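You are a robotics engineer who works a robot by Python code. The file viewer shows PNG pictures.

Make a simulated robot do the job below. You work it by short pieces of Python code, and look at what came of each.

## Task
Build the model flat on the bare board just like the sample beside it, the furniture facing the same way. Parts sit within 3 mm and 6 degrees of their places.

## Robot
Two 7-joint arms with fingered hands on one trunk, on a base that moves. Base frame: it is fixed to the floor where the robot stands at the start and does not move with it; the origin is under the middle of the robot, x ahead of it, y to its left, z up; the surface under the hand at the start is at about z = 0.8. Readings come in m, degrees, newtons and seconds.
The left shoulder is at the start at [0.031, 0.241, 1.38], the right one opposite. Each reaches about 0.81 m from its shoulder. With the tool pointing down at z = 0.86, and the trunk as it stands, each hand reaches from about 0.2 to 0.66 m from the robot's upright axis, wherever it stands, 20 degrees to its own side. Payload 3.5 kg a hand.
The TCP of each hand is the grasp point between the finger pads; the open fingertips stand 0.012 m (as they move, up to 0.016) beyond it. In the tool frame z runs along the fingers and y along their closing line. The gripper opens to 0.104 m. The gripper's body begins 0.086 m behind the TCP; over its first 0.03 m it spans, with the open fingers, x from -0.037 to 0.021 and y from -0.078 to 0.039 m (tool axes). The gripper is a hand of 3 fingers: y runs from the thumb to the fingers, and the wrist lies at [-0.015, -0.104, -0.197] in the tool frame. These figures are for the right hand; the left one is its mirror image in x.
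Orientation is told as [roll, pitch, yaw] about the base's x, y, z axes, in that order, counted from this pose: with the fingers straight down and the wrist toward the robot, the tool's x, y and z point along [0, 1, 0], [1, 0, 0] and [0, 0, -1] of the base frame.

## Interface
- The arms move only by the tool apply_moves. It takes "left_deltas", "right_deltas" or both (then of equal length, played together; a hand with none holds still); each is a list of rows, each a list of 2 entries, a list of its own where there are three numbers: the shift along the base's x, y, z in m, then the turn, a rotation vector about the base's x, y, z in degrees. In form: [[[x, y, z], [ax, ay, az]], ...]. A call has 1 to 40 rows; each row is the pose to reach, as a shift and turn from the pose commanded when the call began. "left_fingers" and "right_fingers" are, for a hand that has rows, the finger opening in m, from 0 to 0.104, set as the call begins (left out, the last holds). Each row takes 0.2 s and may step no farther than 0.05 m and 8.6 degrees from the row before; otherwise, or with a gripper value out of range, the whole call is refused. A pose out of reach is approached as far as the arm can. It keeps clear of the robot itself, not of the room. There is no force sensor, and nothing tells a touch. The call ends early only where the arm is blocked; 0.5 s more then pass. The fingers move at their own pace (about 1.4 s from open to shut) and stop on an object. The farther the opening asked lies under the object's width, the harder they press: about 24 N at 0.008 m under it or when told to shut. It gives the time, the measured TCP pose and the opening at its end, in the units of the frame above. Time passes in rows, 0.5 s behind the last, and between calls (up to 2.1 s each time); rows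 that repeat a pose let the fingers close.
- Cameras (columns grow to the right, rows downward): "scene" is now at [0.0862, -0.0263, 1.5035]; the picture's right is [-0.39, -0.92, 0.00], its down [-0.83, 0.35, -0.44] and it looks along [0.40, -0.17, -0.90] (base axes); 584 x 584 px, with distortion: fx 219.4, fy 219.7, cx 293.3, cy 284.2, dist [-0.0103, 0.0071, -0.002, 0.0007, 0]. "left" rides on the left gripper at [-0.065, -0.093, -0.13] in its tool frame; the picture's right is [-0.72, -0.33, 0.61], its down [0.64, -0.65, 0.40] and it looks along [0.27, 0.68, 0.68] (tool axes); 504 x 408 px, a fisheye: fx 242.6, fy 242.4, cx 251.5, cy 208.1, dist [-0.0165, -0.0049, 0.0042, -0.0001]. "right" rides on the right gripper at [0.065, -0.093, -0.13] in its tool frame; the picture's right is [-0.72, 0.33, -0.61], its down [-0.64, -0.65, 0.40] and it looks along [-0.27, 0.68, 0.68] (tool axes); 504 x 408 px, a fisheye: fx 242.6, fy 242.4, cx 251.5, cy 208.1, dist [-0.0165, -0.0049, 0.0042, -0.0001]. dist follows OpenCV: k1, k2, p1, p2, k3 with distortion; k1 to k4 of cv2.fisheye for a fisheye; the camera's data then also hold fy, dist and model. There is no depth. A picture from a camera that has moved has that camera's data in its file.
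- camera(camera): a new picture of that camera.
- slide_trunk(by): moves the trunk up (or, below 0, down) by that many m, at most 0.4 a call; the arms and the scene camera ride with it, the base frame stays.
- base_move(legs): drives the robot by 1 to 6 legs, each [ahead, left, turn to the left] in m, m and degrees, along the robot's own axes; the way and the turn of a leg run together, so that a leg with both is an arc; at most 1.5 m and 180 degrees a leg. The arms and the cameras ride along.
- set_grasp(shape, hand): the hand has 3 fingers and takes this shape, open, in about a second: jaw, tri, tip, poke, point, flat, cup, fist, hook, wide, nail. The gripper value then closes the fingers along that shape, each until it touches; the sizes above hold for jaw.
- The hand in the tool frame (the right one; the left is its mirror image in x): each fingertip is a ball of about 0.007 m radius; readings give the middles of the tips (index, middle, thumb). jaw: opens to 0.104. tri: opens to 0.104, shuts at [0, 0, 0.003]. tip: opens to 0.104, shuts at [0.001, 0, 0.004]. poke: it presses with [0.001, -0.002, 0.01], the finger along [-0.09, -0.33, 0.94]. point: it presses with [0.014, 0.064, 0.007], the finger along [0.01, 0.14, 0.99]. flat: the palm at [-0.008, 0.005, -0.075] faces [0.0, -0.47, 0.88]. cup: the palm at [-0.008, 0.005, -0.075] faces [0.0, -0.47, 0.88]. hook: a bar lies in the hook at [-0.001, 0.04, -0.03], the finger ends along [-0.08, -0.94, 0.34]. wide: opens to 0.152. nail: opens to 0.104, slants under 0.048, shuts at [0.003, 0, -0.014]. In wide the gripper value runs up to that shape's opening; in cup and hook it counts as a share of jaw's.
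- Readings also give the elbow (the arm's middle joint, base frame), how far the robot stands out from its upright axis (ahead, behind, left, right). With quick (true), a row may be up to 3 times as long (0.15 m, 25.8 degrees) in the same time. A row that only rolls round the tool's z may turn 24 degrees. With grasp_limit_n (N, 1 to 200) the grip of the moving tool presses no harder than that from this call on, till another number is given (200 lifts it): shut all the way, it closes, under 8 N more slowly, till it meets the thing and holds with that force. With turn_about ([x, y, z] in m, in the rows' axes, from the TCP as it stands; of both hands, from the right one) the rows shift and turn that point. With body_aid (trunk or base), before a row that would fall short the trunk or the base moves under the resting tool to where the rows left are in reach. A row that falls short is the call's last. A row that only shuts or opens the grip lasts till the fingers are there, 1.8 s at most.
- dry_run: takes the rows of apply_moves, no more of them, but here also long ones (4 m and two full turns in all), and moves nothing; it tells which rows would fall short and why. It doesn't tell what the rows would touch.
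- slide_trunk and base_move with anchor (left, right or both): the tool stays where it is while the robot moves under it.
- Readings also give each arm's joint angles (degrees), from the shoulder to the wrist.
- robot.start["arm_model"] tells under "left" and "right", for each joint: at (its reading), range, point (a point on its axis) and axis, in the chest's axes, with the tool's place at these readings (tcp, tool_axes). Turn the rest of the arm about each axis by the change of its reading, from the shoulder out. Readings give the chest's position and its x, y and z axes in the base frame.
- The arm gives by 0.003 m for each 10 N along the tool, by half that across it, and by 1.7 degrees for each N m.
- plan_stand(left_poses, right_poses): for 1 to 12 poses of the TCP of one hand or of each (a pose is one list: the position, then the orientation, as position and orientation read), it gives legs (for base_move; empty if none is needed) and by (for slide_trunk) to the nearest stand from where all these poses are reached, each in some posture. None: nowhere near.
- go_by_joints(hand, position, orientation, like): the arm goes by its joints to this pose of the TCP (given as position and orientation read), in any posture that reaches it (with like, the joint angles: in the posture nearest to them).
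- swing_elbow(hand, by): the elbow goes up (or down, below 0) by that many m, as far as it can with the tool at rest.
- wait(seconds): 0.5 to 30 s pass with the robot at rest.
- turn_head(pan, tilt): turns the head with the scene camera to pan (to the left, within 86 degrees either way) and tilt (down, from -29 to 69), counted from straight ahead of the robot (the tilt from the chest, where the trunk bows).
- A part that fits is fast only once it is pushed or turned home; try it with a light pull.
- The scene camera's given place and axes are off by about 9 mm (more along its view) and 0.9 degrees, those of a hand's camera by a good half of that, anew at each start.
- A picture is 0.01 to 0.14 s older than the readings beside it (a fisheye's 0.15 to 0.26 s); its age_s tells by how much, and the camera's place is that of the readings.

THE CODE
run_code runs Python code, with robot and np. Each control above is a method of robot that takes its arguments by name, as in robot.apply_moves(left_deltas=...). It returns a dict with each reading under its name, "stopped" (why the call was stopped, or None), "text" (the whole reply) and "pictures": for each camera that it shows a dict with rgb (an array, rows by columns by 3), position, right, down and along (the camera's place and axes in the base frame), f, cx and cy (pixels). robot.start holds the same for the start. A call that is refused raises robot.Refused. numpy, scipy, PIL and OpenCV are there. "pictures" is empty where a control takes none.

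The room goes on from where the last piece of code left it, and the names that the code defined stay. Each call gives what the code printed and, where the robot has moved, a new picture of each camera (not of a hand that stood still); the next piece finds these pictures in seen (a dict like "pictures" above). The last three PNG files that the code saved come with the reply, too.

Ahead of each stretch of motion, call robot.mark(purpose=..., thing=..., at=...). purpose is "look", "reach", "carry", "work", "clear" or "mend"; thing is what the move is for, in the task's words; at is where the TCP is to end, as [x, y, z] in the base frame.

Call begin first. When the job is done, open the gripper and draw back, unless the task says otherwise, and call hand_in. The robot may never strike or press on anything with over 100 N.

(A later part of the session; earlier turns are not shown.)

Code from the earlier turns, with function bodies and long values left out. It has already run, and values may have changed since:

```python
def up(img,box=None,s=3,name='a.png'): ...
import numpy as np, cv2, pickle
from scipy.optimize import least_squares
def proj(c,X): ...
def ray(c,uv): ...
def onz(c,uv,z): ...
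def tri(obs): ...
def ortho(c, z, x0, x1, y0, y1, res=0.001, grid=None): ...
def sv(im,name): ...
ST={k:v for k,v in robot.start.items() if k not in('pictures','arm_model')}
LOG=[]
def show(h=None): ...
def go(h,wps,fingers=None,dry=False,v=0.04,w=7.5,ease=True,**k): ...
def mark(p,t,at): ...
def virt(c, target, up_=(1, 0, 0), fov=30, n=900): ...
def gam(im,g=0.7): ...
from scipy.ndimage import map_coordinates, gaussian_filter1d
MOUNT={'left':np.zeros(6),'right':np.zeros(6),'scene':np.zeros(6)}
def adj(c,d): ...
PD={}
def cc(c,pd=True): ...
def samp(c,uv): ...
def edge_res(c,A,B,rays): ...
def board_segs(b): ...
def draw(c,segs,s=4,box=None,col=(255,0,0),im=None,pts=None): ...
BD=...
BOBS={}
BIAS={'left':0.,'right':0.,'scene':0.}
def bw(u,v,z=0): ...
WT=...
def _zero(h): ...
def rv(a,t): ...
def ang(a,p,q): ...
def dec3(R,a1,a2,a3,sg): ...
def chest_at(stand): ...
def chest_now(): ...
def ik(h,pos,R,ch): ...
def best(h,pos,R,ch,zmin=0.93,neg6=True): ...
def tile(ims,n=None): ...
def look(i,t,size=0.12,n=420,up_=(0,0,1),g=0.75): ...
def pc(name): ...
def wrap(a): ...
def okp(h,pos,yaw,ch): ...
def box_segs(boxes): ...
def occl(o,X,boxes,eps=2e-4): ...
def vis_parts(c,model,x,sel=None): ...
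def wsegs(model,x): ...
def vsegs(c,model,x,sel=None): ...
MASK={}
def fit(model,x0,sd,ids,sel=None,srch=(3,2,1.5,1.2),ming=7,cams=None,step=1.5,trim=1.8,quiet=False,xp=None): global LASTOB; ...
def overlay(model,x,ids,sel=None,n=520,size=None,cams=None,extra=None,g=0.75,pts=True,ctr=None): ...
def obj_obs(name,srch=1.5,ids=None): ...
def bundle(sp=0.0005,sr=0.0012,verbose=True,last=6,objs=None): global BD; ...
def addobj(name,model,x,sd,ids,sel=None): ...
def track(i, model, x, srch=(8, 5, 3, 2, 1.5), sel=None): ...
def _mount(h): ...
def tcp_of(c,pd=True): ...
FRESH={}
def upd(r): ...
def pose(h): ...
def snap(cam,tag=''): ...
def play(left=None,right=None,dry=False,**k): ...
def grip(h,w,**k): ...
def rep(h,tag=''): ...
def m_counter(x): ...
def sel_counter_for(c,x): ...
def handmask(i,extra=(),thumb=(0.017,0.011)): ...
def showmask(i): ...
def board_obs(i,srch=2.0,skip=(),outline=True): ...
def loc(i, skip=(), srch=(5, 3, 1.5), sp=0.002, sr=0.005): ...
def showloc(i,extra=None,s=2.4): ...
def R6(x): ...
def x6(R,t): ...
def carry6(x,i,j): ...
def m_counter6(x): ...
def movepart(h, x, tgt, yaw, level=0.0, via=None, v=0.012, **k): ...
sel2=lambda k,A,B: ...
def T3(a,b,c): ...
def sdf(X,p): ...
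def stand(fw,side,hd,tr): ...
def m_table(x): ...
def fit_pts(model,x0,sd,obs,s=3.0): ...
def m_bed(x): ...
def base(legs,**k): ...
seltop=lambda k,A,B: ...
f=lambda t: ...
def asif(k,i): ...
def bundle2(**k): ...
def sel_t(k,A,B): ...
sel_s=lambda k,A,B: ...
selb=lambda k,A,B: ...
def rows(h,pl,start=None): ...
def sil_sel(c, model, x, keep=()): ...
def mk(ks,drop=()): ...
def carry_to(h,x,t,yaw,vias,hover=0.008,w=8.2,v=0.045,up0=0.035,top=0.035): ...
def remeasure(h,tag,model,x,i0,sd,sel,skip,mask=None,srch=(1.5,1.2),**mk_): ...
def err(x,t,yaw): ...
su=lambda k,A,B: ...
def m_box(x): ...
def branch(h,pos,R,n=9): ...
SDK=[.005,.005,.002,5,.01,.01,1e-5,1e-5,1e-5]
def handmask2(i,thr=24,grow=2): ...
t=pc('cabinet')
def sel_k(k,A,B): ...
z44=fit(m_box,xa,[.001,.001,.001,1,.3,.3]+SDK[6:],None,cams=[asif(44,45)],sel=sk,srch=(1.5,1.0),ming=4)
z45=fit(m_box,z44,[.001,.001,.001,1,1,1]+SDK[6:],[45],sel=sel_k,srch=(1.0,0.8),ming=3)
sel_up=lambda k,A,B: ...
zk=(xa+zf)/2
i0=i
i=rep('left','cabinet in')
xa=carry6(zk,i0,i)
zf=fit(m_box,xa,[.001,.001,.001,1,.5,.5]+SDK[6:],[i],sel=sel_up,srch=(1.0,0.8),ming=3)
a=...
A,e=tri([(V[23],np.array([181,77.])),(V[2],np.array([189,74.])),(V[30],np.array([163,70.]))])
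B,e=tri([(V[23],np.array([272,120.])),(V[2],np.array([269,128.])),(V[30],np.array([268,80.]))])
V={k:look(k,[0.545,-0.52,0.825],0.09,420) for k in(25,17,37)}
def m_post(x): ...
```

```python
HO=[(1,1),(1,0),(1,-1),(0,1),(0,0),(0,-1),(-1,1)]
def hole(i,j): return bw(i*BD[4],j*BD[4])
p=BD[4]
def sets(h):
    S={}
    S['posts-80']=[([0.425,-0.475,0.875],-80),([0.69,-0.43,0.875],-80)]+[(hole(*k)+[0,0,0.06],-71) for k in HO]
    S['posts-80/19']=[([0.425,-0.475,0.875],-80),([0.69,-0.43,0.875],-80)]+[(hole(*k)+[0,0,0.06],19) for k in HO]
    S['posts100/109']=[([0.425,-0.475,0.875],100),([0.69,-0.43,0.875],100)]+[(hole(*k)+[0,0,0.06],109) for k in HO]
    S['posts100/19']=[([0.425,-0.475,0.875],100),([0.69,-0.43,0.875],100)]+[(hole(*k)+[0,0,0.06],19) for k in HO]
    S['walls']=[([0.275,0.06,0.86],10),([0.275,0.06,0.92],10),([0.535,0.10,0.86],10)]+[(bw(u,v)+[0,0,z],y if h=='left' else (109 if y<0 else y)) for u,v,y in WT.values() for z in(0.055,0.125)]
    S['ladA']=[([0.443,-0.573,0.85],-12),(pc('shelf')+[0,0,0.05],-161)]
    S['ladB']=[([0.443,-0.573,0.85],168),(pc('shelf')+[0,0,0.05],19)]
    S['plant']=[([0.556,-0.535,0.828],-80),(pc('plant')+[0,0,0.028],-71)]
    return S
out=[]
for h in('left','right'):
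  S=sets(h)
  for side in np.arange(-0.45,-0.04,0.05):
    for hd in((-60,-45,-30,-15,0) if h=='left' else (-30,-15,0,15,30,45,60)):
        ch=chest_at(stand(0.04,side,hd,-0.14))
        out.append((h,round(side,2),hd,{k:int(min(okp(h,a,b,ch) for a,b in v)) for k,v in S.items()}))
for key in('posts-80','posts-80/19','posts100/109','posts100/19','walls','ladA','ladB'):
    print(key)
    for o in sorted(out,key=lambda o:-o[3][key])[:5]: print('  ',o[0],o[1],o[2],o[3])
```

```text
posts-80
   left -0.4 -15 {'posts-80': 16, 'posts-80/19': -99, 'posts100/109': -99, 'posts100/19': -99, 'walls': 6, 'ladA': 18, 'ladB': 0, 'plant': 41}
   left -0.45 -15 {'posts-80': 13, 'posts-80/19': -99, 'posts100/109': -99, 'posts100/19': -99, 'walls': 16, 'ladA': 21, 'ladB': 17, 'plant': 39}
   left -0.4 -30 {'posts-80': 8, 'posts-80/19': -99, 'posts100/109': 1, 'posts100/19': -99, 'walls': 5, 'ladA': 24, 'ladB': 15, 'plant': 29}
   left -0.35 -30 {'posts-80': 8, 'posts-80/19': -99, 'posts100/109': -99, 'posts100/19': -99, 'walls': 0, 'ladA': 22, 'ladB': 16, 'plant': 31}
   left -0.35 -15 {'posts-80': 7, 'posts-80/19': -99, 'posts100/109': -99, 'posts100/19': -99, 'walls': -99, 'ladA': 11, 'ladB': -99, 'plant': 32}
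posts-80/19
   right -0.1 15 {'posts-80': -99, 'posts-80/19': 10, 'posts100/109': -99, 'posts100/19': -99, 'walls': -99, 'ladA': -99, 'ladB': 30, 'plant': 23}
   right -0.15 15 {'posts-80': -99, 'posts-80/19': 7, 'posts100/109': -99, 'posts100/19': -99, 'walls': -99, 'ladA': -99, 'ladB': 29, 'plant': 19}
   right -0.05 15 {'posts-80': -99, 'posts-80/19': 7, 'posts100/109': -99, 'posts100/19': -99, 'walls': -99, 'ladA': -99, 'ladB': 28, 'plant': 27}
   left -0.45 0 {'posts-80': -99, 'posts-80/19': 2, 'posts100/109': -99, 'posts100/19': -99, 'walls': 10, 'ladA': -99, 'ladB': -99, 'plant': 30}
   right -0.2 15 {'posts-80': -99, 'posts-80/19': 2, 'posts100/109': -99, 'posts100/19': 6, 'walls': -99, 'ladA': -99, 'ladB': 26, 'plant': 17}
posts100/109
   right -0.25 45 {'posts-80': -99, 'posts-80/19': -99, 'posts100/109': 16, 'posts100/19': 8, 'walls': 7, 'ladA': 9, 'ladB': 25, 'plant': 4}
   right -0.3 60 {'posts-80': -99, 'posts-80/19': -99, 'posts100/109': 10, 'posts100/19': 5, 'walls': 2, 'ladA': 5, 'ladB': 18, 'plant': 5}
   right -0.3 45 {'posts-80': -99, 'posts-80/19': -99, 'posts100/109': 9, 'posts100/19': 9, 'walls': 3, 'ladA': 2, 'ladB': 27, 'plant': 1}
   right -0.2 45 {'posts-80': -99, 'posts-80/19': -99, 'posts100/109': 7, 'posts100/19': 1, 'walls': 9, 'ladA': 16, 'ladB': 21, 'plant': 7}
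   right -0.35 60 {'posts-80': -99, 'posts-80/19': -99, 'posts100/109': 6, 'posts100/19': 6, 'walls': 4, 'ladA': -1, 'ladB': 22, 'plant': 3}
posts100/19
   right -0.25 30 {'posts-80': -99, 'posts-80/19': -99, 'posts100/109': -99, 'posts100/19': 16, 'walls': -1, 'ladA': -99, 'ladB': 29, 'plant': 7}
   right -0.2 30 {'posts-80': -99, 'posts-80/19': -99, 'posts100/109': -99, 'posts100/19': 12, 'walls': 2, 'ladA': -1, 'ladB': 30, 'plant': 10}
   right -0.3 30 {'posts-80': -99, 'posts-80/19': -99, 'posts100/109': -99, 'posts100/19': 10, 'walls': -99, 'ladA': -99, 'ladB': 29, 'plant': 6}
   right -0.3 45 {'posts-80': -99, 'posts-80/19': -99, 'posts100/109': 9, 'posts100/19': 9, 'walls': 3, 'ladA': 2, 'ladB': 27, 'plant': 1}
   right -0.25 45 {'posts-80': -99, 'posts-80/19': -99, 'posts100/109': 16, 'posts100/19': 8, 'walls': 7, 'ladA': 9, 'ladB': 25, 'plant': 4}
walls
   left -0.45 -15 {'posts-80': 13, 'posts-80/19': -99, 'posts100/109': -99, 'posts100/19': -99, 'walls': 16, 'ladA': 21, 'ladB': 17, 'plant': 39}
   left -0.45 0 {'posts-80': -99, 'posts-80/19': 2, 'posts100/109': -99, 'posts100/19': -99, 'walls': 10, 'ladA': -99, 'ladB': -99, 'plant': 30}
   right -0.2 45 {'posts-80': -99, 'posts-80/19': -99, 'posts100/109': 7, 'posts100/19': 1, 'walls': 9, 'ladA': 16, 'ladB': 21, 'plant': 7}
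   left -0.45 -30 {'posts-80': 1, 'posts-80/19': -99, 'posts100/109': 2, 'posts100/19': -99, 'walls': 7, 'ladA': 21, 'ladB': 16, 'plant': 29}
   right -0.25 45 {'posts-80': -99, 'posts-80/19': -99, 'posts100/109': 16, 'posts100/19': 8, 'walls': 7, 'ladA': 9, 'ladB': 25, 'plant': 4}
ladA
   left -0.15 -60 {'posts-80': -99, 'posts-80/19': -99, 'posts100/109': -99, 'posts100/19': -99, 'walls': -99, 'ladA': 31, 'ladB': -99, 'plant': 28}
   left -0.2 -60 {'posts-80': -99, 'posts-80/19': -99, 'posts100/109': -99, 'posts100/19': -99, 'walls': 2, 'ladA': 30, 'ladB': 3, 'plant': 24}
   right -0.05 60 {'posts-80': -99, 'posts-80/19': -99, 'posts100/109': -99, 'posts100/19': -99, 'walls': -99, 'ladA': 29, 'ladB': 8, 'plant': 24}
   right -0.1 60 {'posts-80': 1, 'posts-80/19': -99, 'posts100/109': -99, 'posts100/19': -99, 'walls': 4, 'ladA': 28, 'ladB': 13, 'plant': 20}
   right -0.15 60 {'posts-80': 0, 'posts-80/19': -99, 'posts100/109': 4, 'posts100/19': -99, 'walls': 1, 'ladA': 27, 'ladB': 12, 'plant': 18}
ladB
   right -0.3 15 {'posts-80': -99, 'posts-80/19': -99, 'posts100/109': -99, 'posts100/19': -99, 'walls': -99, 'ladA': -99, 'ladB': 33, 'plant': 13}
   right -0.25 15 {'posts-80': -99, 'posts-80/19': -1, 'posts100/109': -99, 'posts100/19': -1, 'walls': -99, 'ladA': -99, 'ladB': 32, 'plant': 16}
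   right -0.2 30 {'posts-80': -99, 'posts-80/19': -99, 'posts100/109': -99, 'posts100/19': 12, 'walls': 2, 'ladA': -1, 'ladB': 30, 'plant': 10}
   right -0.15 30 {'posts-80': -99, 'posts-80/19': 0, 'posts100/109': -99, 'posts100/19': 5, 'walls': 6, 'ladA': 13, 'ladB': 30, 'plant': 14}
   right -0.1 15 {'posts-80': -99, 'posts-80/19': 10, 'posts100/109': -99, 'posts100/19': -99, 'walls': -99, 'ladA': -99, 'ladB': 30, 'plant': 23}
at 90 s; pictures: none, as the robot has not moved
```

```python
j=rep('right','parked4'); c=cc(j)
print('legs',onz(c,[(108,260),(160,240)],0).round(2))
print('blue corner',onz(c,[(185,176)],0.8).round(3))
s=snap('scene','x'); s=cc(s['id'])
X,e=tri([(c,np.array([246,166.])),(cc(25),np.array([334,361.]))]); print('beige corner',X.round(3),e)
X2,e=tri([(c,np.array([167,21.])),(s,np.array([448,235.]))]); print('beige far corner',X2.round(3),e)
print('sign',onz(c,[(229,62),(289,80)],X[2]).round(2),'gears',onz(c,[(268,95),(275,123),(303,126)],X[2]).round(2))
print('base rim',onz(c,[(50,360),(30,310),(5,287)],0.2).round(2),ST['robot x, y, heading'],ST['stands out'])
up(LOG[j]['rgb'],None,2.5,'a.png')
```

```text
pic 48 parked4 tcp [ 0.087  -0.5394  1.0216] [  0.07  -0.16 -50.54] read [0.0857, -0.5403, 1.0216] [0.1, 0.0, -50.6] gap 0.1032 elbow [-0.2107, -0.4039, 1.0585] q [44.0, 36.8, -26.1, 119.6, 38.8, -97.2, 30.7] t 90.3
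legs [[ 0.31 -0.6   0.  ]
 [ 0.37 -0.9   0.  ]]
blue corner [[ 0.277 -0.653  0.8  ]]
beige corner [ 0.311 -0.841  0.798] [array([ 2.7, -2.4]), array([-3.6,  1.2])]
beige far corner [ 1.024 -0.75   0.781] [array([-0.3,  0.2]), array([ 0.3, -0.2])]
sign [[ 0.78 -0.97  0.8 ]
 [ 0.85 -1.39  0.8 ]] gears [[ 0.64 -1.1   0.8 ]
 [ 0.48 -1.05  0.8 ]
 [ 0.51 -1.24  0.8 ]]
base rim [[-0.04 -0.23  0.2 ]
 [ 0.14 -0.21  0.2 ]
 [ 0.24 -0.12  0.2 ]] [0.0359, 0.0068, -60.4] [0.576, 0.24, 0.613, 0.486]
at 90 s; pictures: a.png
```

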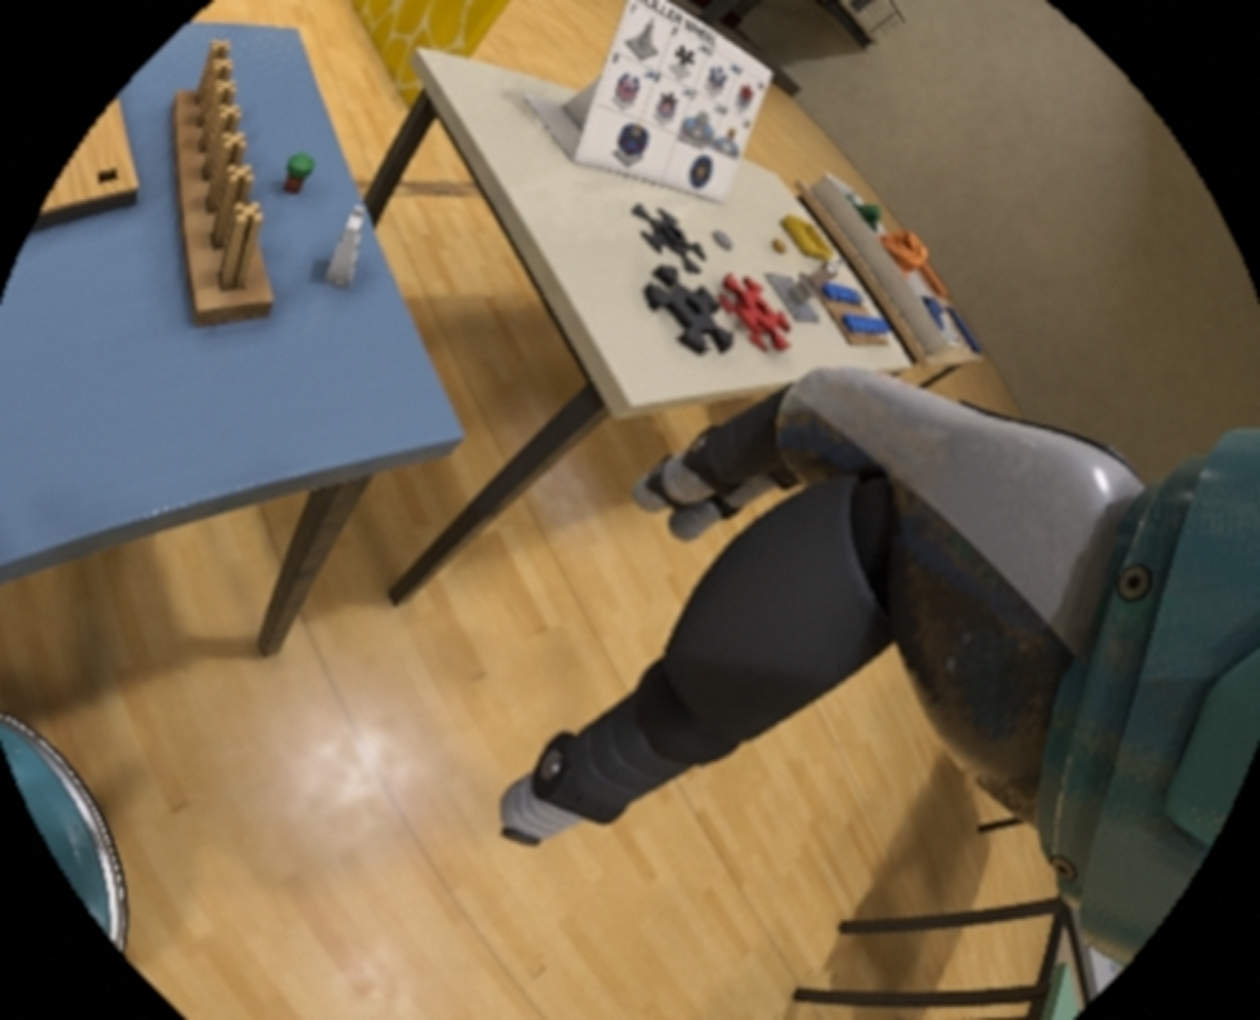

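```python
print('other legs',onz(cc(48),np.array([(842,928),(797,995),(980,828)])/2.5,0).round(2))
S=sets('left')
for fw,side,hd,tr in[(0.035,-0.38,-15,-0.14),(0.035,-0.38,-20,-0.14),(0.035,-0.38,-25,-0.14),(0.035,-0.38,-30,-0.14),(0.025,-0.40,-20,-0.14),(0.025,-0.40,-25,-0.14),(0.025,-0.40,-30,-0.14),(0.045,-0.37,-20,-0.14),(0.0,-0.45,-25,-0.14),(0.0,-0.45,-35,-0.14)]:
    s_0=stand(fw,side,hd,tr); ch=chest_at(s_0); print(fw,side,hd,'leg',round(np.hypot(s_0[0]-0.31,s_0[1]+0.6),3))
    for k in('posts-80','walls','ladA','ladB'): print('    ',k,[int(okp('left',a,b,ch)) for a,b in S[k]])
```

```text
other legs [[-1.   -1.85  0.  ]
 [-1.05 -1.55  0.  ]
 [-1.39 -3.17  0.  ]]
0.035 -0.38 -15 leg 0.314
     posts-80 [24, 47, 38, 38, 8, 44, 44, 55, 15]
     walls [9, 2, 32, 29, 23, 54, 50, 48, 42, 49, 45, 62, 57, 33, 27, 63, 62]
     ladA [17, 25]
     ladB [-99, 27]
0.035 -0.38 -20 leg 0.314
     posts-80 [20, 56, 48, 53, 26, 41, 40, 49, 14]
     walls [8, 5, 31, 27, 20, 54, 50, 44, 38, 48, 43, 58, 52, 28, 22, 67, 62]
     ladA [20, 27]
     ladB [1, 23]
0.035 -0.38 -25 leg 0.314
     posts-80 [16, 65, 48, 55, 43, 38, 36, 44, 13]
     walls [3, 1, 32, 25, 19, 46, 39, 40, 34, 48, 42, 54, 48, 24, 17, 63, 56]
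     ladA [22, 28]
     ladB [15, 19]
0.035 -0.38 -30 leg 0.314
     posts-80 [12, 60, 48, 55, 58, 32, 33, 40, 12]
     walls [3, 1, 32, 25, 18, 39, 37, 37, 31, 46, 40, 51, 44, 19, 13, 57, 51]
     ladA [24, 30]
     ladB [25, 16]
0.025 -0.4 -20 leg 0.303
     posts-80 [18, 59, 33, 42, 20, 43, 43, 51, 17]
     walls [8, 8, 36, 31, 25, 51, 49, 47, 40, 50, 44, 60, 55, 28, 22, 64, 61]
     ladA [22, 26]
     ladB [11, 24]
0.025 -0.4 -25 leg 0.303
     posts-80 [14, 67, 41, 54, 36, 37, 39, 46, 16]
     walls [8, 10, 36, 30, 23, 45, 38, 43, 37, 50, 45, 58, 51, 24, 17, 65, 58]
     ladA [24, 27]
     ladB [21, 21]
0.025 -0.4 -30 leg 0.303
     posts-80 [10, 60, 45, 54, 50, 33, 36, 41, 16]
     walls [8, 6, 37, 29, 23, 38, 36, 40, 34, 47, 41, 54, 48, 20, 13, 60, 53]
     ladA [25, 28]
     ladB [29, 18]
0.045 -0.37 -20 leg 0.317
     posts-80 [21, 55, 49, 57, 34, 38, 37, 48, 11]
     walls [9, 3, 28, 24, 17, 55, 49, 41, 35, 47, 41, 55, 49, 27, 21, 66, 60]
     ladA [18, 28]
     ladB [-2, 21]
0.0 -0.45 -25 leg 0.283
     posts-80 [10, 65, 0, 22, 15, 36, 48, 51, 27]
     walls [17, 18, 44, 31, 29, 45, 37, 51, 45, 55, 49, 54, 52, 25, 19, 61, 58]
     ladA [25, 20]
     ladB [32, 27]
0.0 -0.45 -35 leg 0.283
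     posts-80 [3, 57, 5, 37, 39, 28, 38, 44, 21]
     walls [16, 15, 41, 25, 21, 32, 33, 46, 39, 48, 42, 45, 38, 19, 12, 62, 56]
     ladA [21, 21]
     ladB [39, 23]
at 90 s; pictures: none, as the robot has not moved
```

```python
FRESH['left']=47; p_,R_=pose('left')
mark('clear','cabinet',[0.66,-0.12,0.96])
grip('left',0.07)
go('left',[(p_+[0,0,0.035],None,0.02),([0.66,-0.12,0.96],[0,0,-65])],fingers=0.07)
i=rep('left','cabinet left'); handmask(i); loc(i,skip=(9,10,12,13)); sv(showloc(i),'a.png')
mark('reach','plant',[0.556,-0.535,0.83])
base([[0.311,-0.256,36.4]]); show()
i=rep('left','new stand'); handmask(i); loc(i,skip=(9,10,12,13),srch=(8,5,3,1.5)); s=snap('scene','new stand')
up(s['rgb'],None,2,'b.png')
```

```text
["left joints allow a turn about the tool's z of: [0.0, 0.0]"]
["left joints allow a turn about the tool's z of: [150.0, -190.0]"]
pic 50 cabinet left tcp [ 0.6599 -0.1185  0.9574] [ -0.08   0.06 -64.81] read [0.6593, -0.1181, 0.9601] [0.1, 0.2, -64.9] gap 0.0691 elbow [0.5177, 0.236, 1.1847] q [-38.6, 76.8, 36.6, 109.9, 72.4, -48.7, 9.7] t 93.0
loc 50 n 229 med 0.08 out 0 tcp [ 0.6606 -0.1186  0.9573] [ -0.16   0.02 -65.11] vs given [ 0.7 -0.1 -0.1] [-0.08 -0.04 -0.3 ]
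BASE [0.0904, -0.3827, -23.9] stopped None []
left [0.6637, -0.1107, 0.9603] [-0.1, 0.0, -28.7] gap 0.0691 q [-38.6, 77.0, 36.5, 109.7, 72.8, -48.5, 9.4] elbow [0.3414, 0.0922, 1.187]
right [0.4526, -0.7903, 1.0228] [0.1, 0.0, -14.3] gap 0.1032 q [43.9, 36.8, -26.1, 119.5, 38.7, -97.1, 30.7] elbow [0.1301, -0.8533, 1.0576]
t 95.6 stopped None chest [0.1189, -0.3988, 1.2412] base [0.0904, -0.3827, -23.9] trunk [-0.335, 0.419]
pic 51 new stand tcp [ 0.6656 -0.1109  0.9597] [ -0.02   0.02 -28.62] read [0.6637, -0.1107, 0.9603] [-0.1, 0.0, -28.7] gap 0.0691 elbow [0.3414, 0.0922, 1.187] q [-38.6, 77.0, 36.5, 109.7, 72.8, -48.5, 9.4] t 95.6
loc 51 n 213 med 0.10 out 0 tcp [ 0.6661 -0.1127  0.959 ] [ -0.14  -0.05 -28.63] vs given [ 0.5 -1.8 -0.7] [-0.12 -0.07 -0.02]
at 96 s; pictures: scene, right, left, a.png, b.png
```

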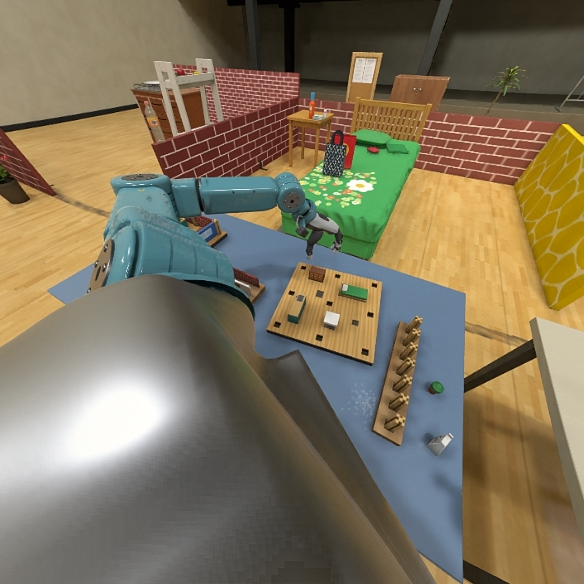

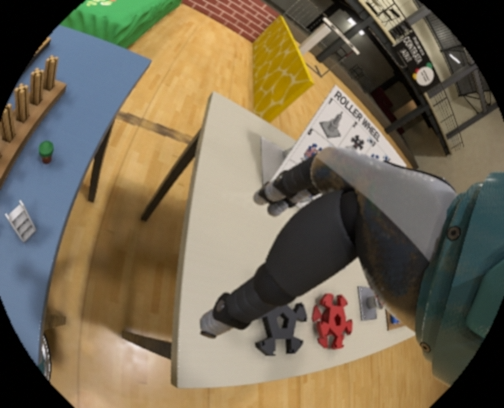

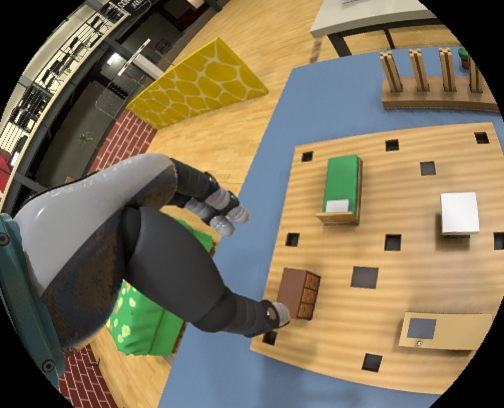

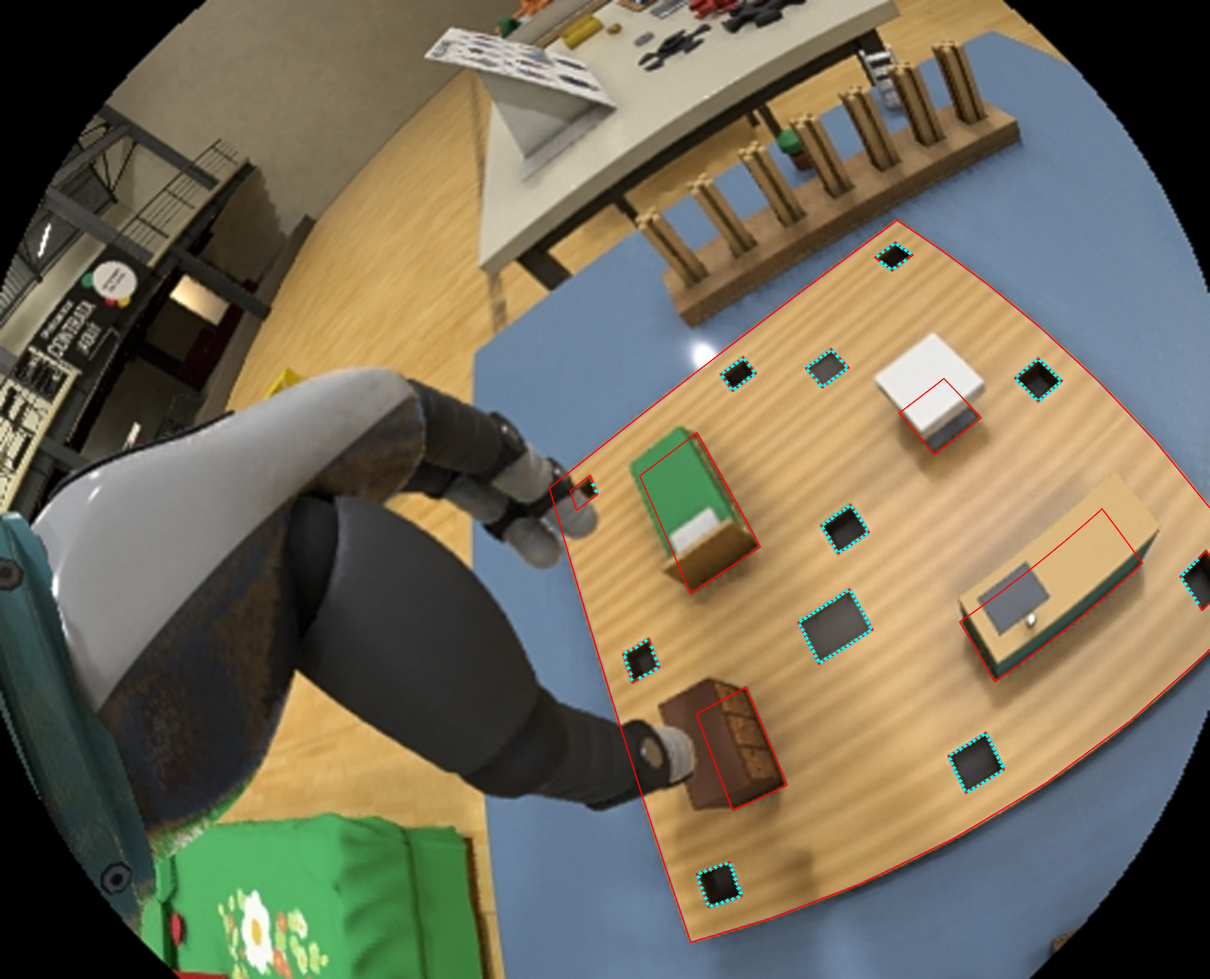

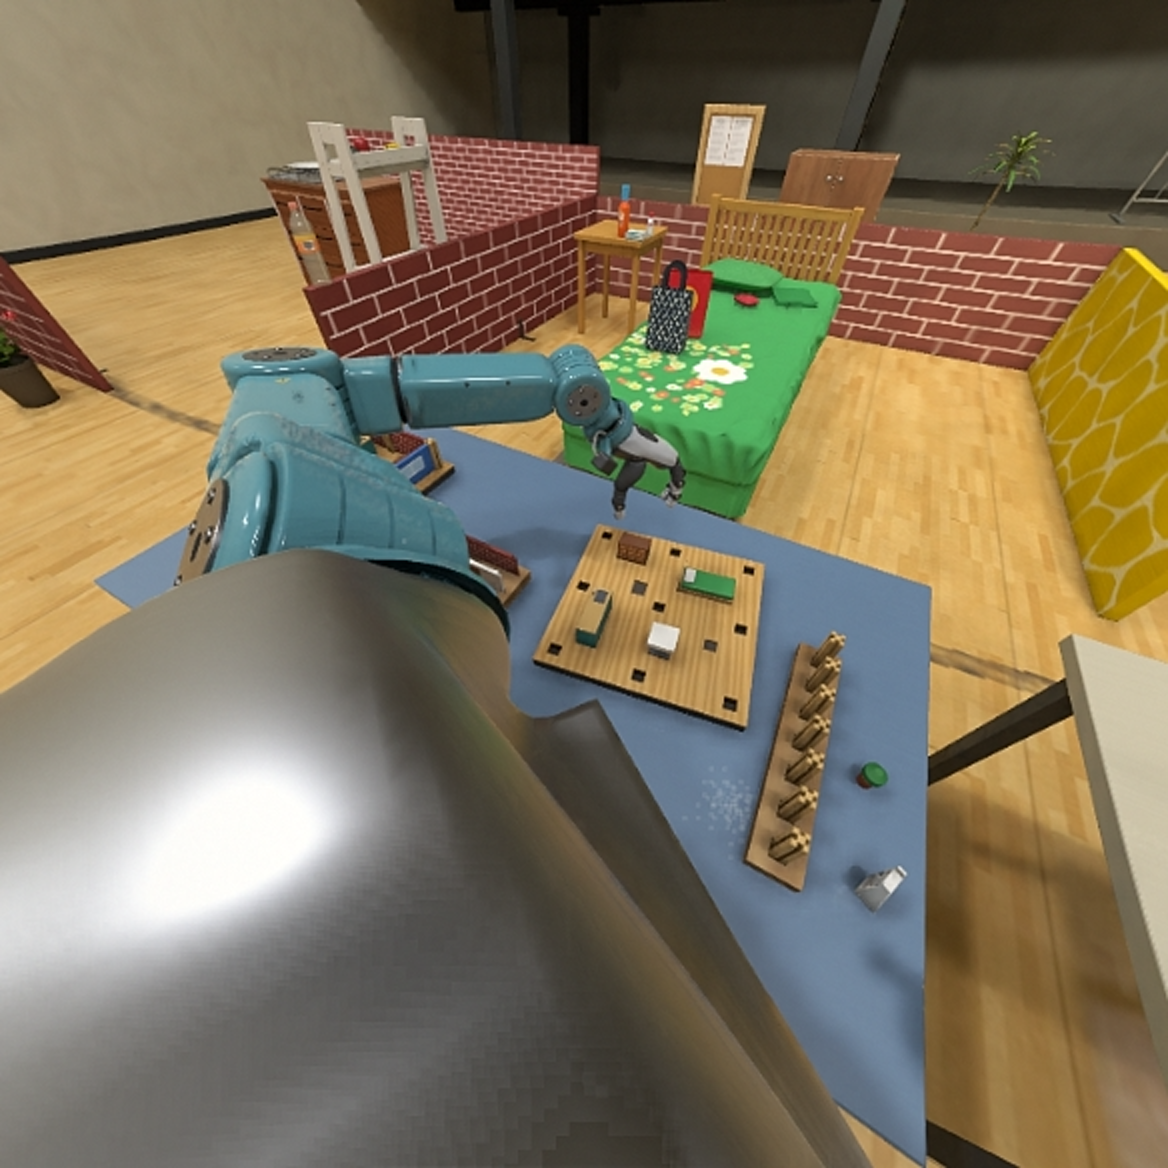

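```python
SK=(9,10,12,13)
j=rep('right','parked5'); si=52
def locs(i,skip,srch=(5,3,1.5)):
    S=board_segs(BD); M=MOUNT['scene']; d=PD.get(i,np.zeros(6)).copy()
    for s in srch:
        n=board_obs(i,s,skip); k,ry,_=BOBS[i]
        f=lambda d:np.r_[(edge_res(adj(LOG[i],M+d),S[k,0],S[k,1],ry)-BIAS['scene'])/0.3,d[:3]/0.002,d[3:]/0.004]
        d=least_squares(f,d,x_scale=1e-3,loss='soft_l1').x; PD[i]=d
    print('scene loc',n,d.round(4))
print(LOG[52]['cam']); locs(52,SK)
sv(tile([look(k,[0.443,-0.575,0.83],0.09,420,g=1)['rgb'] for k in(j,52,48)]+[look(k,[0.556,-0.535,0.82],0.07,420)['rgb'] for k in(j,52,37)],3),'a.png')
def m_rack(x): # x,y,ztop,yaw,0,0,L,W,pitch,w,posttop
    L,W,pt,w,H=x[6:11]; bx=[([-L/2,-W/2,-0.018],[L/2,W/2,0])]
    for k in range(7): bx.append(([(k-3)*pt-w/2,-w/2,0],[(k-3)*pt+w/2,w/2,H]))
    return R6(x),np.array(x[:3]),bx
sv(tile([ortho(cc(k),0.818,0.36,0.74,-0.53,-0.37,0.0004,0.02) for k in(25,52,50)]),'b.png')
```

```text
pic 53 parked5 tcp [ 0.4511 -0.7897  1.0215] [  0.03  -0.06 -14.17] read [0.4526, -0.7903, 1.0228] [0.1, 0.0, -14.3] gap 0.1032 elbow [0.1301, -0.8533, 1.0576] q [43.9, 36.8, -26.1, 119.5, 38.7, -97.1, 30.7] t 95.6
scene
scene loc 78 [ 0.0003 -0.0009  0.0011  0.0001  0.0002 -0.0006]
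at 96 s; pictures: a.png, b.png
```

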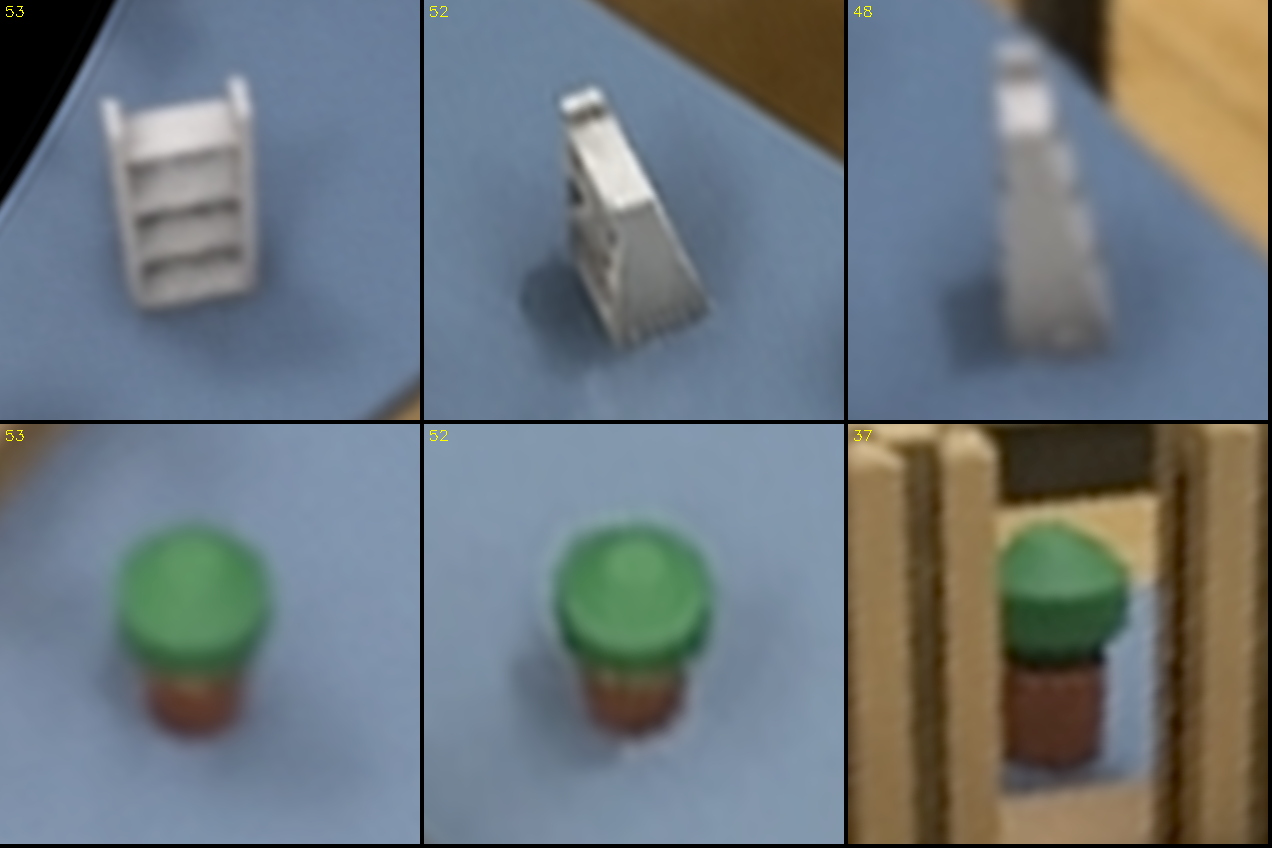

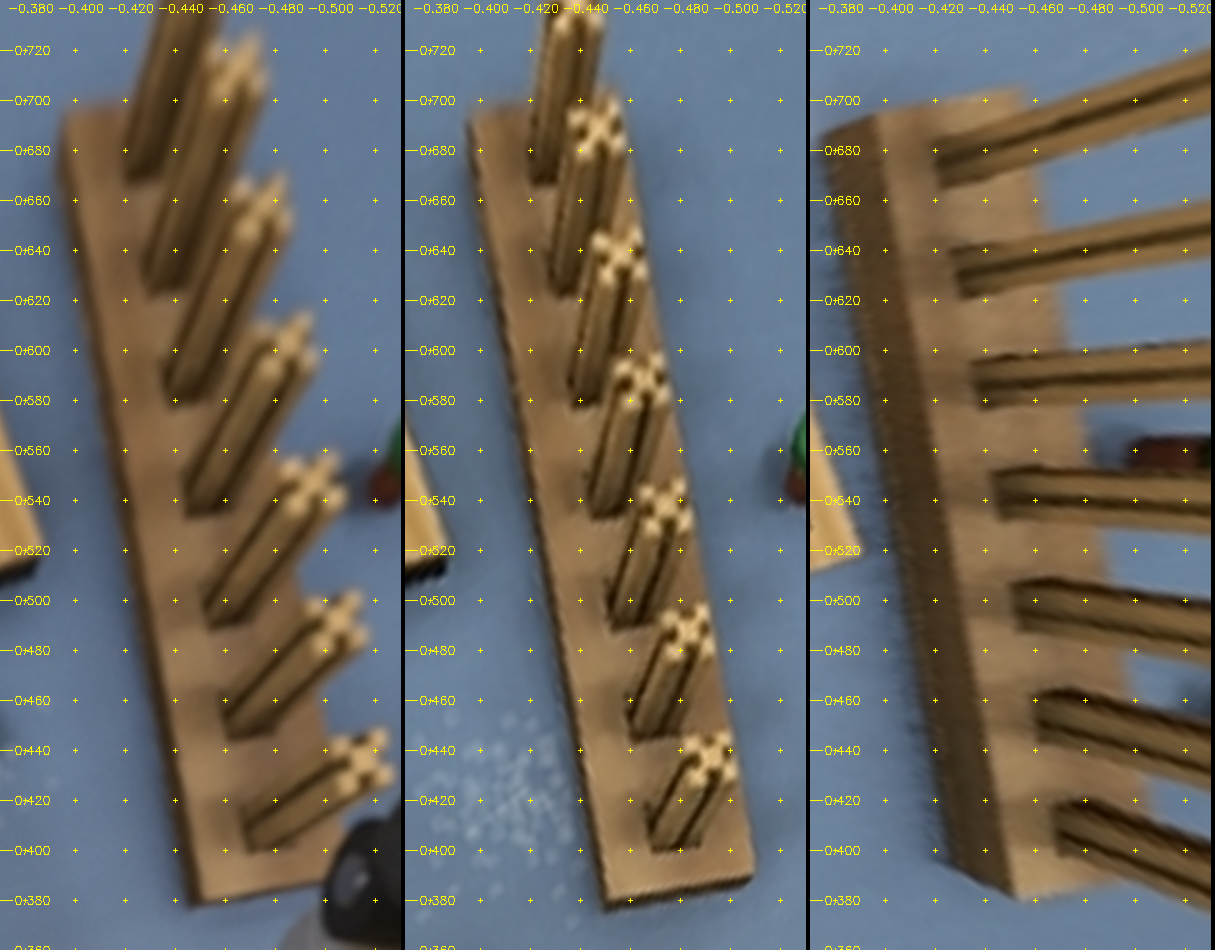

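```python
lib11=r'''
from scipy.spatial import ConvexHull
_TH=np.linspace(0,2*np.pi,72,endpoint=False)
def plant_parts(x): # pose6, r pot foot, r pot top, h pot, r crown foot, z crown foot, r max, z max, r top, z top
    R=R6(x); ring=lambda r,z:np.stack([r*np.cos(_TH),r*np.sin(_TH),np.full(72,z)],1)@R.T+x[:3]
    return [np.r_[ring(x[6],0),ring(x[7],x[8])],np.r_[ring(x[9],x[10]),ring(x[11],x[12]),ring(x[13],x[14])]]
def sd_hull(H,q): return (q@H.equations[:,:2].T+H.equations[:,2]).max(1)
def plant_outline(c,x):
    Hs=[ConvexHull(proj(c,P_)) for P_ in plant_parts(x)]; out=[]
    for k,H in enumerate(Hs):
        V=H.points[H.vertices]; V=np.r_[V,V[:1]]; s=np.r_[0,np.cumsum(np.linalg.norm(np.diff(V,axis=0),axis=1))]; u=np.arange(0,s[-1],1.2)
        q=np.stack([np.interp(u,s,V[:,0]),np.interp(u,s,V[:,1])],1); n=H.equations[np.argmax(q@H.equations[:,:2].T+H.equations[:,2],1),:2]
        ok=np.ones(len(q),bool) if k==1 else sd_hull(Hs[1],q)>2
        out.append((q[ok],n[ok]))
    return out
def fit_plant(x0,sd,cams,srch=(3,2,1.2),parts=(0,1),quiet=False):
    x0=np.array(x0,float); sd=np.array(sd,float); x=x0.copy(); global LASTOB
    for s in srch:
        ob=[]; LASTOB={}
        for c in cams:
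            for k,(q,n) in enumerate(plant_outline(c,x)):
                if k not in parts or len(q)==0: continue
                m=MASK.get(c['id'])
                if m is not None: ok=m[q[:,1].round().astype(int),q[:,0].round().astype(int)]==0; q=q[ok]; n=n[ok]
                if len(q)==0: continue
                ds=np.arange(-s-1.5,s+1.51,0.25); Vv=samp(c,q[:,None]+n[:,None]*ds[None,:,None]); G=np.linalg.norm(gaussian_filter1d(Vv,2.0,axis=1,order=1,mode='nearest')*4,axis=2)
                ins=np.where(np.abs(ds)<=s+1e-6)[0]; P_=[]
                for a in range(len(q)):
                    j=ins[np.argmax(G[a,ins])]; g=G[a]
                    if g[j]<7 or g[j-1]>g[j] or g[j+1]>g[j]: continue
                    P_.append(q[a]+n[a]*(ds[j]+0.125*(g[j-1]-g[j+1])/(g[j-1]-2*g[j]+g[j+1]-1e-9)))
                if P_: ob.append((c,k,np.array(P_))); LASTOB[c['id']]=np.r_[LASTOB.get(c['id'],np.zeros((0,2))),np.array(P_)]
        def res(x):
            PP=plant_parts(x); return np.concatenate([sd_hull(ConvexHull(proj(c,PP[k])),q) for c,k,q in ob])
        def f(y): e=res(x0+y*sd)/0.4; return np.r_[np.sign(e)*np.sqrt(np.log1p(e*e)),y]
        x=x0+least_squares(f,(x-x0)/sd,diff_step=None).x*sd
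    if not quiet: print('plant',x.round(4),'n',len(res(x)),'med',np.median(np.abs(res(x))).round(2))
    return x
def show_plant(c,x,n=450,size=0.06,extra=None,g=0.7):
    ctr=x[:3]+[0,0,0.018]; d=np.linalg.norm(ctr-c['position']); v=virt(c,ctr,(0.01,0,1),np.degrees(2*np.arctan(size/2/d)),n); im=np.ascontiguousarray(gam(v['rgb'],g))
    for q,_ in plant_outline(c,x):
        for a in proj(v,c['position']+ray(c,q)*d): cv2.circle(im,tuple(a.round().astype(int)),1,(255,0,0),-1)
    if extra is not None: im=draw(v,extra,1,[0,0,n,n],col=(0,255,0),im=im)
    cv2.putText(im,str(c['id']),(4,16),0,0.5,(255,255,0),1); return im
'''
open('lib11.py','w').write(lib11); exec(lib11)
xp=np.array([0.556,-0.535,0.80,0,0,0,0.0085,0.009,0.016,0.009,0.018,0.013,0.028,0.004,0.038])
m37=np.zeros((408,504),np.uint8); q=proj(cc(37),[[0.556,-0.535,0.82]])[0]
xp=fit_plant(xp,[.003,.003,.002,.01,.01,.01]+[.001,.001,.002,.002,.002,.002,.003,.002,.003],[cc(k) for k in(25,52,17)],srch=(2,1.5,1.2))
a=[show_plant(cc(k),xp,350) for k in(25,52,17,53,37,45)]; sv(tile(a,3),'a.png')
xr=np.array([0.5425,-0.4525,0.818,10.2,0,0,0.319,0.06,0.045,0.018,0.055])
for it in range(2):
    sr=lambda k,A,B:True
    xr=fit(m_rack,xr,[.003,.003,.002,1,.01,.01,.003,.003,.0005,.0005,.005],[50,51,37,30,25,52],sel=lambda k,A,B:(k<12 and min(A[2],B[2])>-0.001) or (k>=12 and abs(A[2]-B[2])>0.01),srch=(2,1.5,1.0))
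sv(tile(overlay(m_rack,xr,[50,30,52,37],n=650,size=0.33),2),'b.png')
```

```text
plant [ 0.5561 -0.5347  0.8007  0.      0.      0.      0.0083  0.0088  0.016   0.0106  0.0182  0.0136  0.0309  0.0043  0.0385] n 142 med 0.15
fit [ 0.5431 -0.4526  0.8184 10.0971 -0.001   0.0097  0.3198  0.06    0.045   0.0178  0.055 ] 
 sd [0.     0.0001 0.0001 0.0238 0.01   0.0094 0.0002 0.0001 0.     0.     0.005 ] [(50, 422, 0.11), (51, 236, 0.12), (37, 524, 0.12), (30, 495, 0.11), (25, 290, 0.23), (52, 267, 0.13)]
fit [ 0.5431 -0.4526  0.8184 10.09   -0.0018  0.0185  0.3199  0.06    0.045   0.0178  0.055 ] 
 sd [0.     0.0001 0.0001 0.0238 0.01   0.0094 0.0002 0.0001 0.     0.     0.005 ] [(50, 422, 0.11), (51, 236, 0.12), (37, 524, 0.12), (30, 495, 0.11), (25, 290, 0.23), (52, 266, 0.14)]
at 96 s; pictures: a.png, b.png
```

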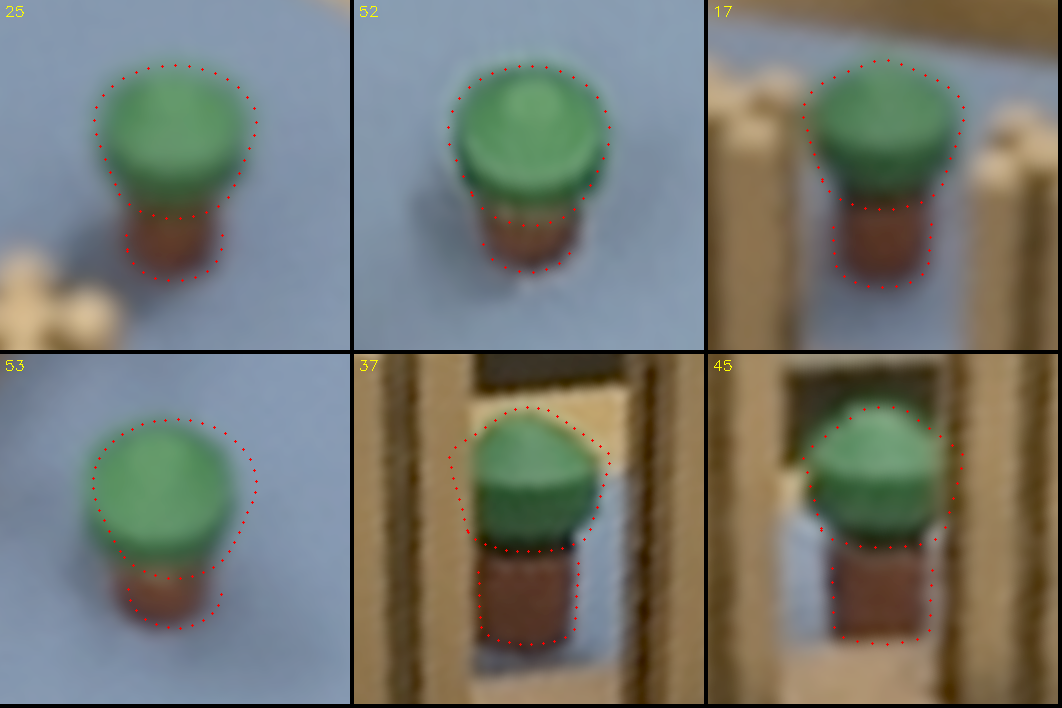

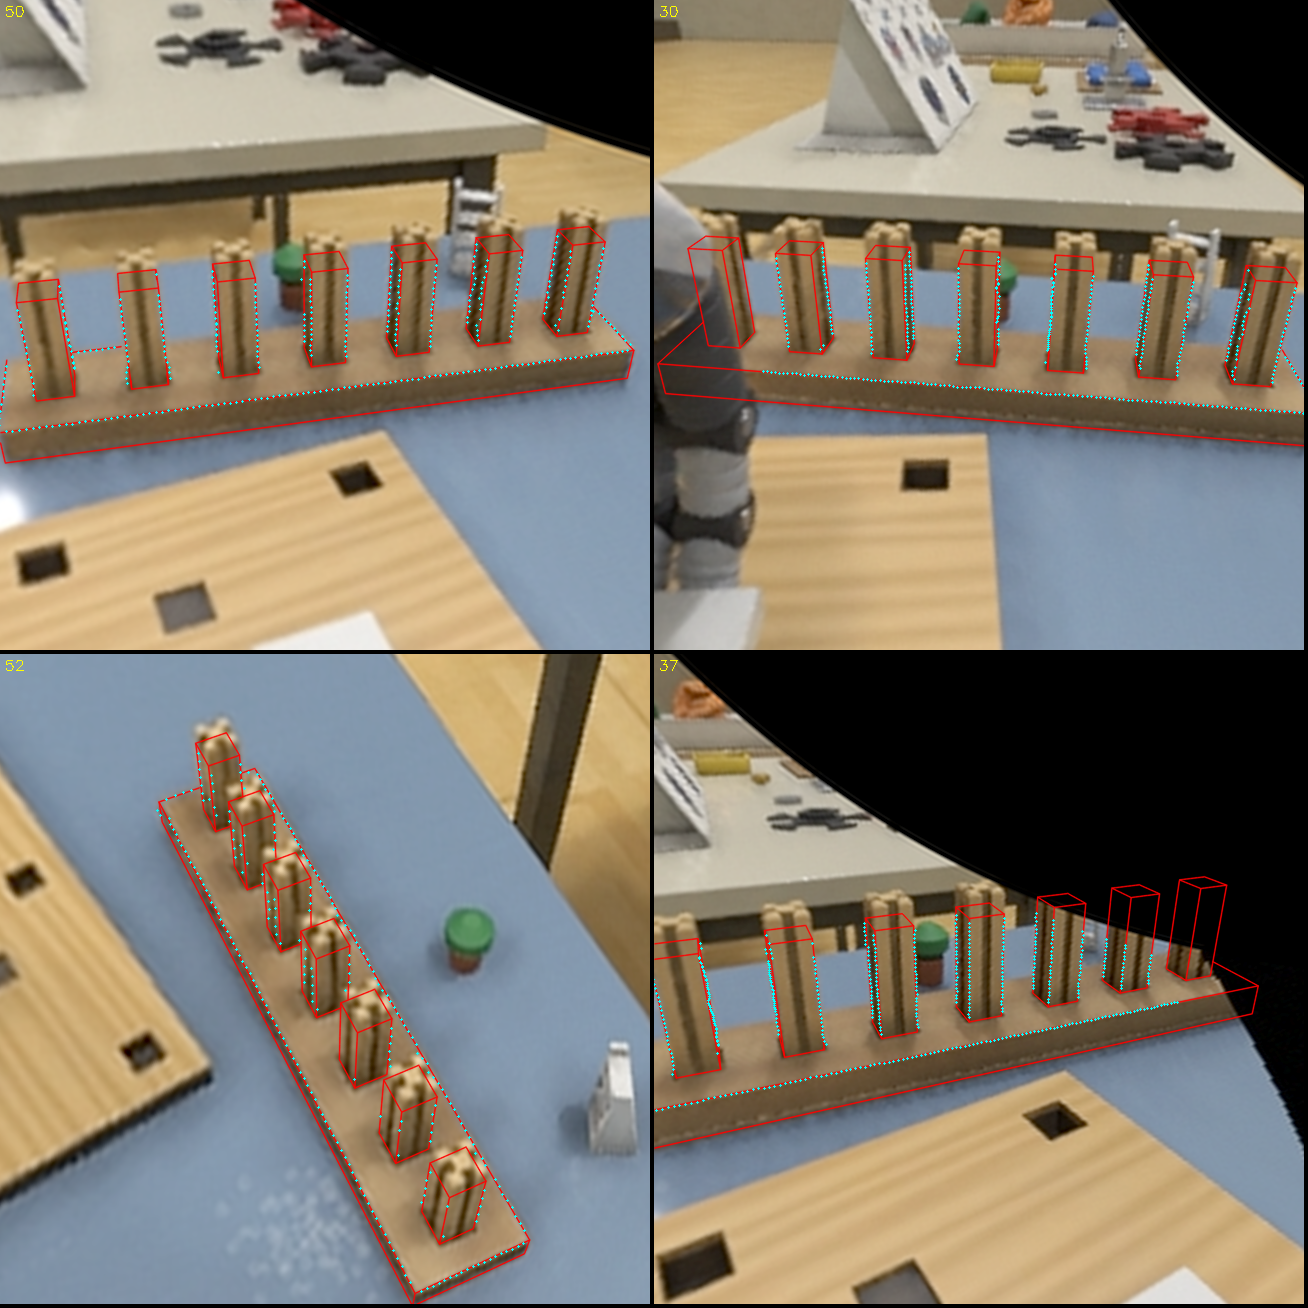

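```python
FRESH['left']=51
g=np.array([xp[0],xp[1],xp[2]+0.029])
wp=[([0.58,-0.46,0.93],[0,0,-15]),(g+[0,0,0.07],[0,0,-12]),(g+[0,0,0.035],None,0.025)]
r=go('left',wp+[(g,None)],dry=True)
if r['text'].startswith('every'):
    mark('reach','plant',g)
    go('left',wp,fingers=0.046,v=0.048)
    i=rep('left','plant hover'); handmask(i,thumb=(0.015,0.009))
    SDP=[.004,.004,.0015,.01,.01,.01]+[.0005,.0005,.001,.001,.001,.001,.001,.001,.001]
    xp2=fit_plant(xp,SDP,[cc(i)],srch=(4,3,2,1.2))
    sv(tile([show_plant(cc(i),xp2,600,0.08),look(i,[0.443,-0.575,0.83],0.09,600,g=1)['rgb']]),'a.png')
```

```text
DRY: every row is in reach
["left joints allow a turn about the tool's z of: [160.0, -50.0]"]
pic 54 plant hover tcp [ 0.5556 -0.5329  0.8649] [  0.02   0.06 -11.98] read [0.5564, -0.533, 0.867] [0.1, 0.2, -12.0] gap 0.0462 elbow [0.4037, -0.2325, 0.9932] q [36.8, 9.8, -52.1, 99.8, -2.5, -94.6, 62.2] t 99.2
plant [ 0.5544 -0.5343  0.8017 -0.     -0.      0.0002  0.0088  0.0088  0.016   0.0124  0.0216  0.0128  0.0307  0.0043  0.0385] n 113 med 0.12
at 99 s; pictures: scene, left, a.png
```

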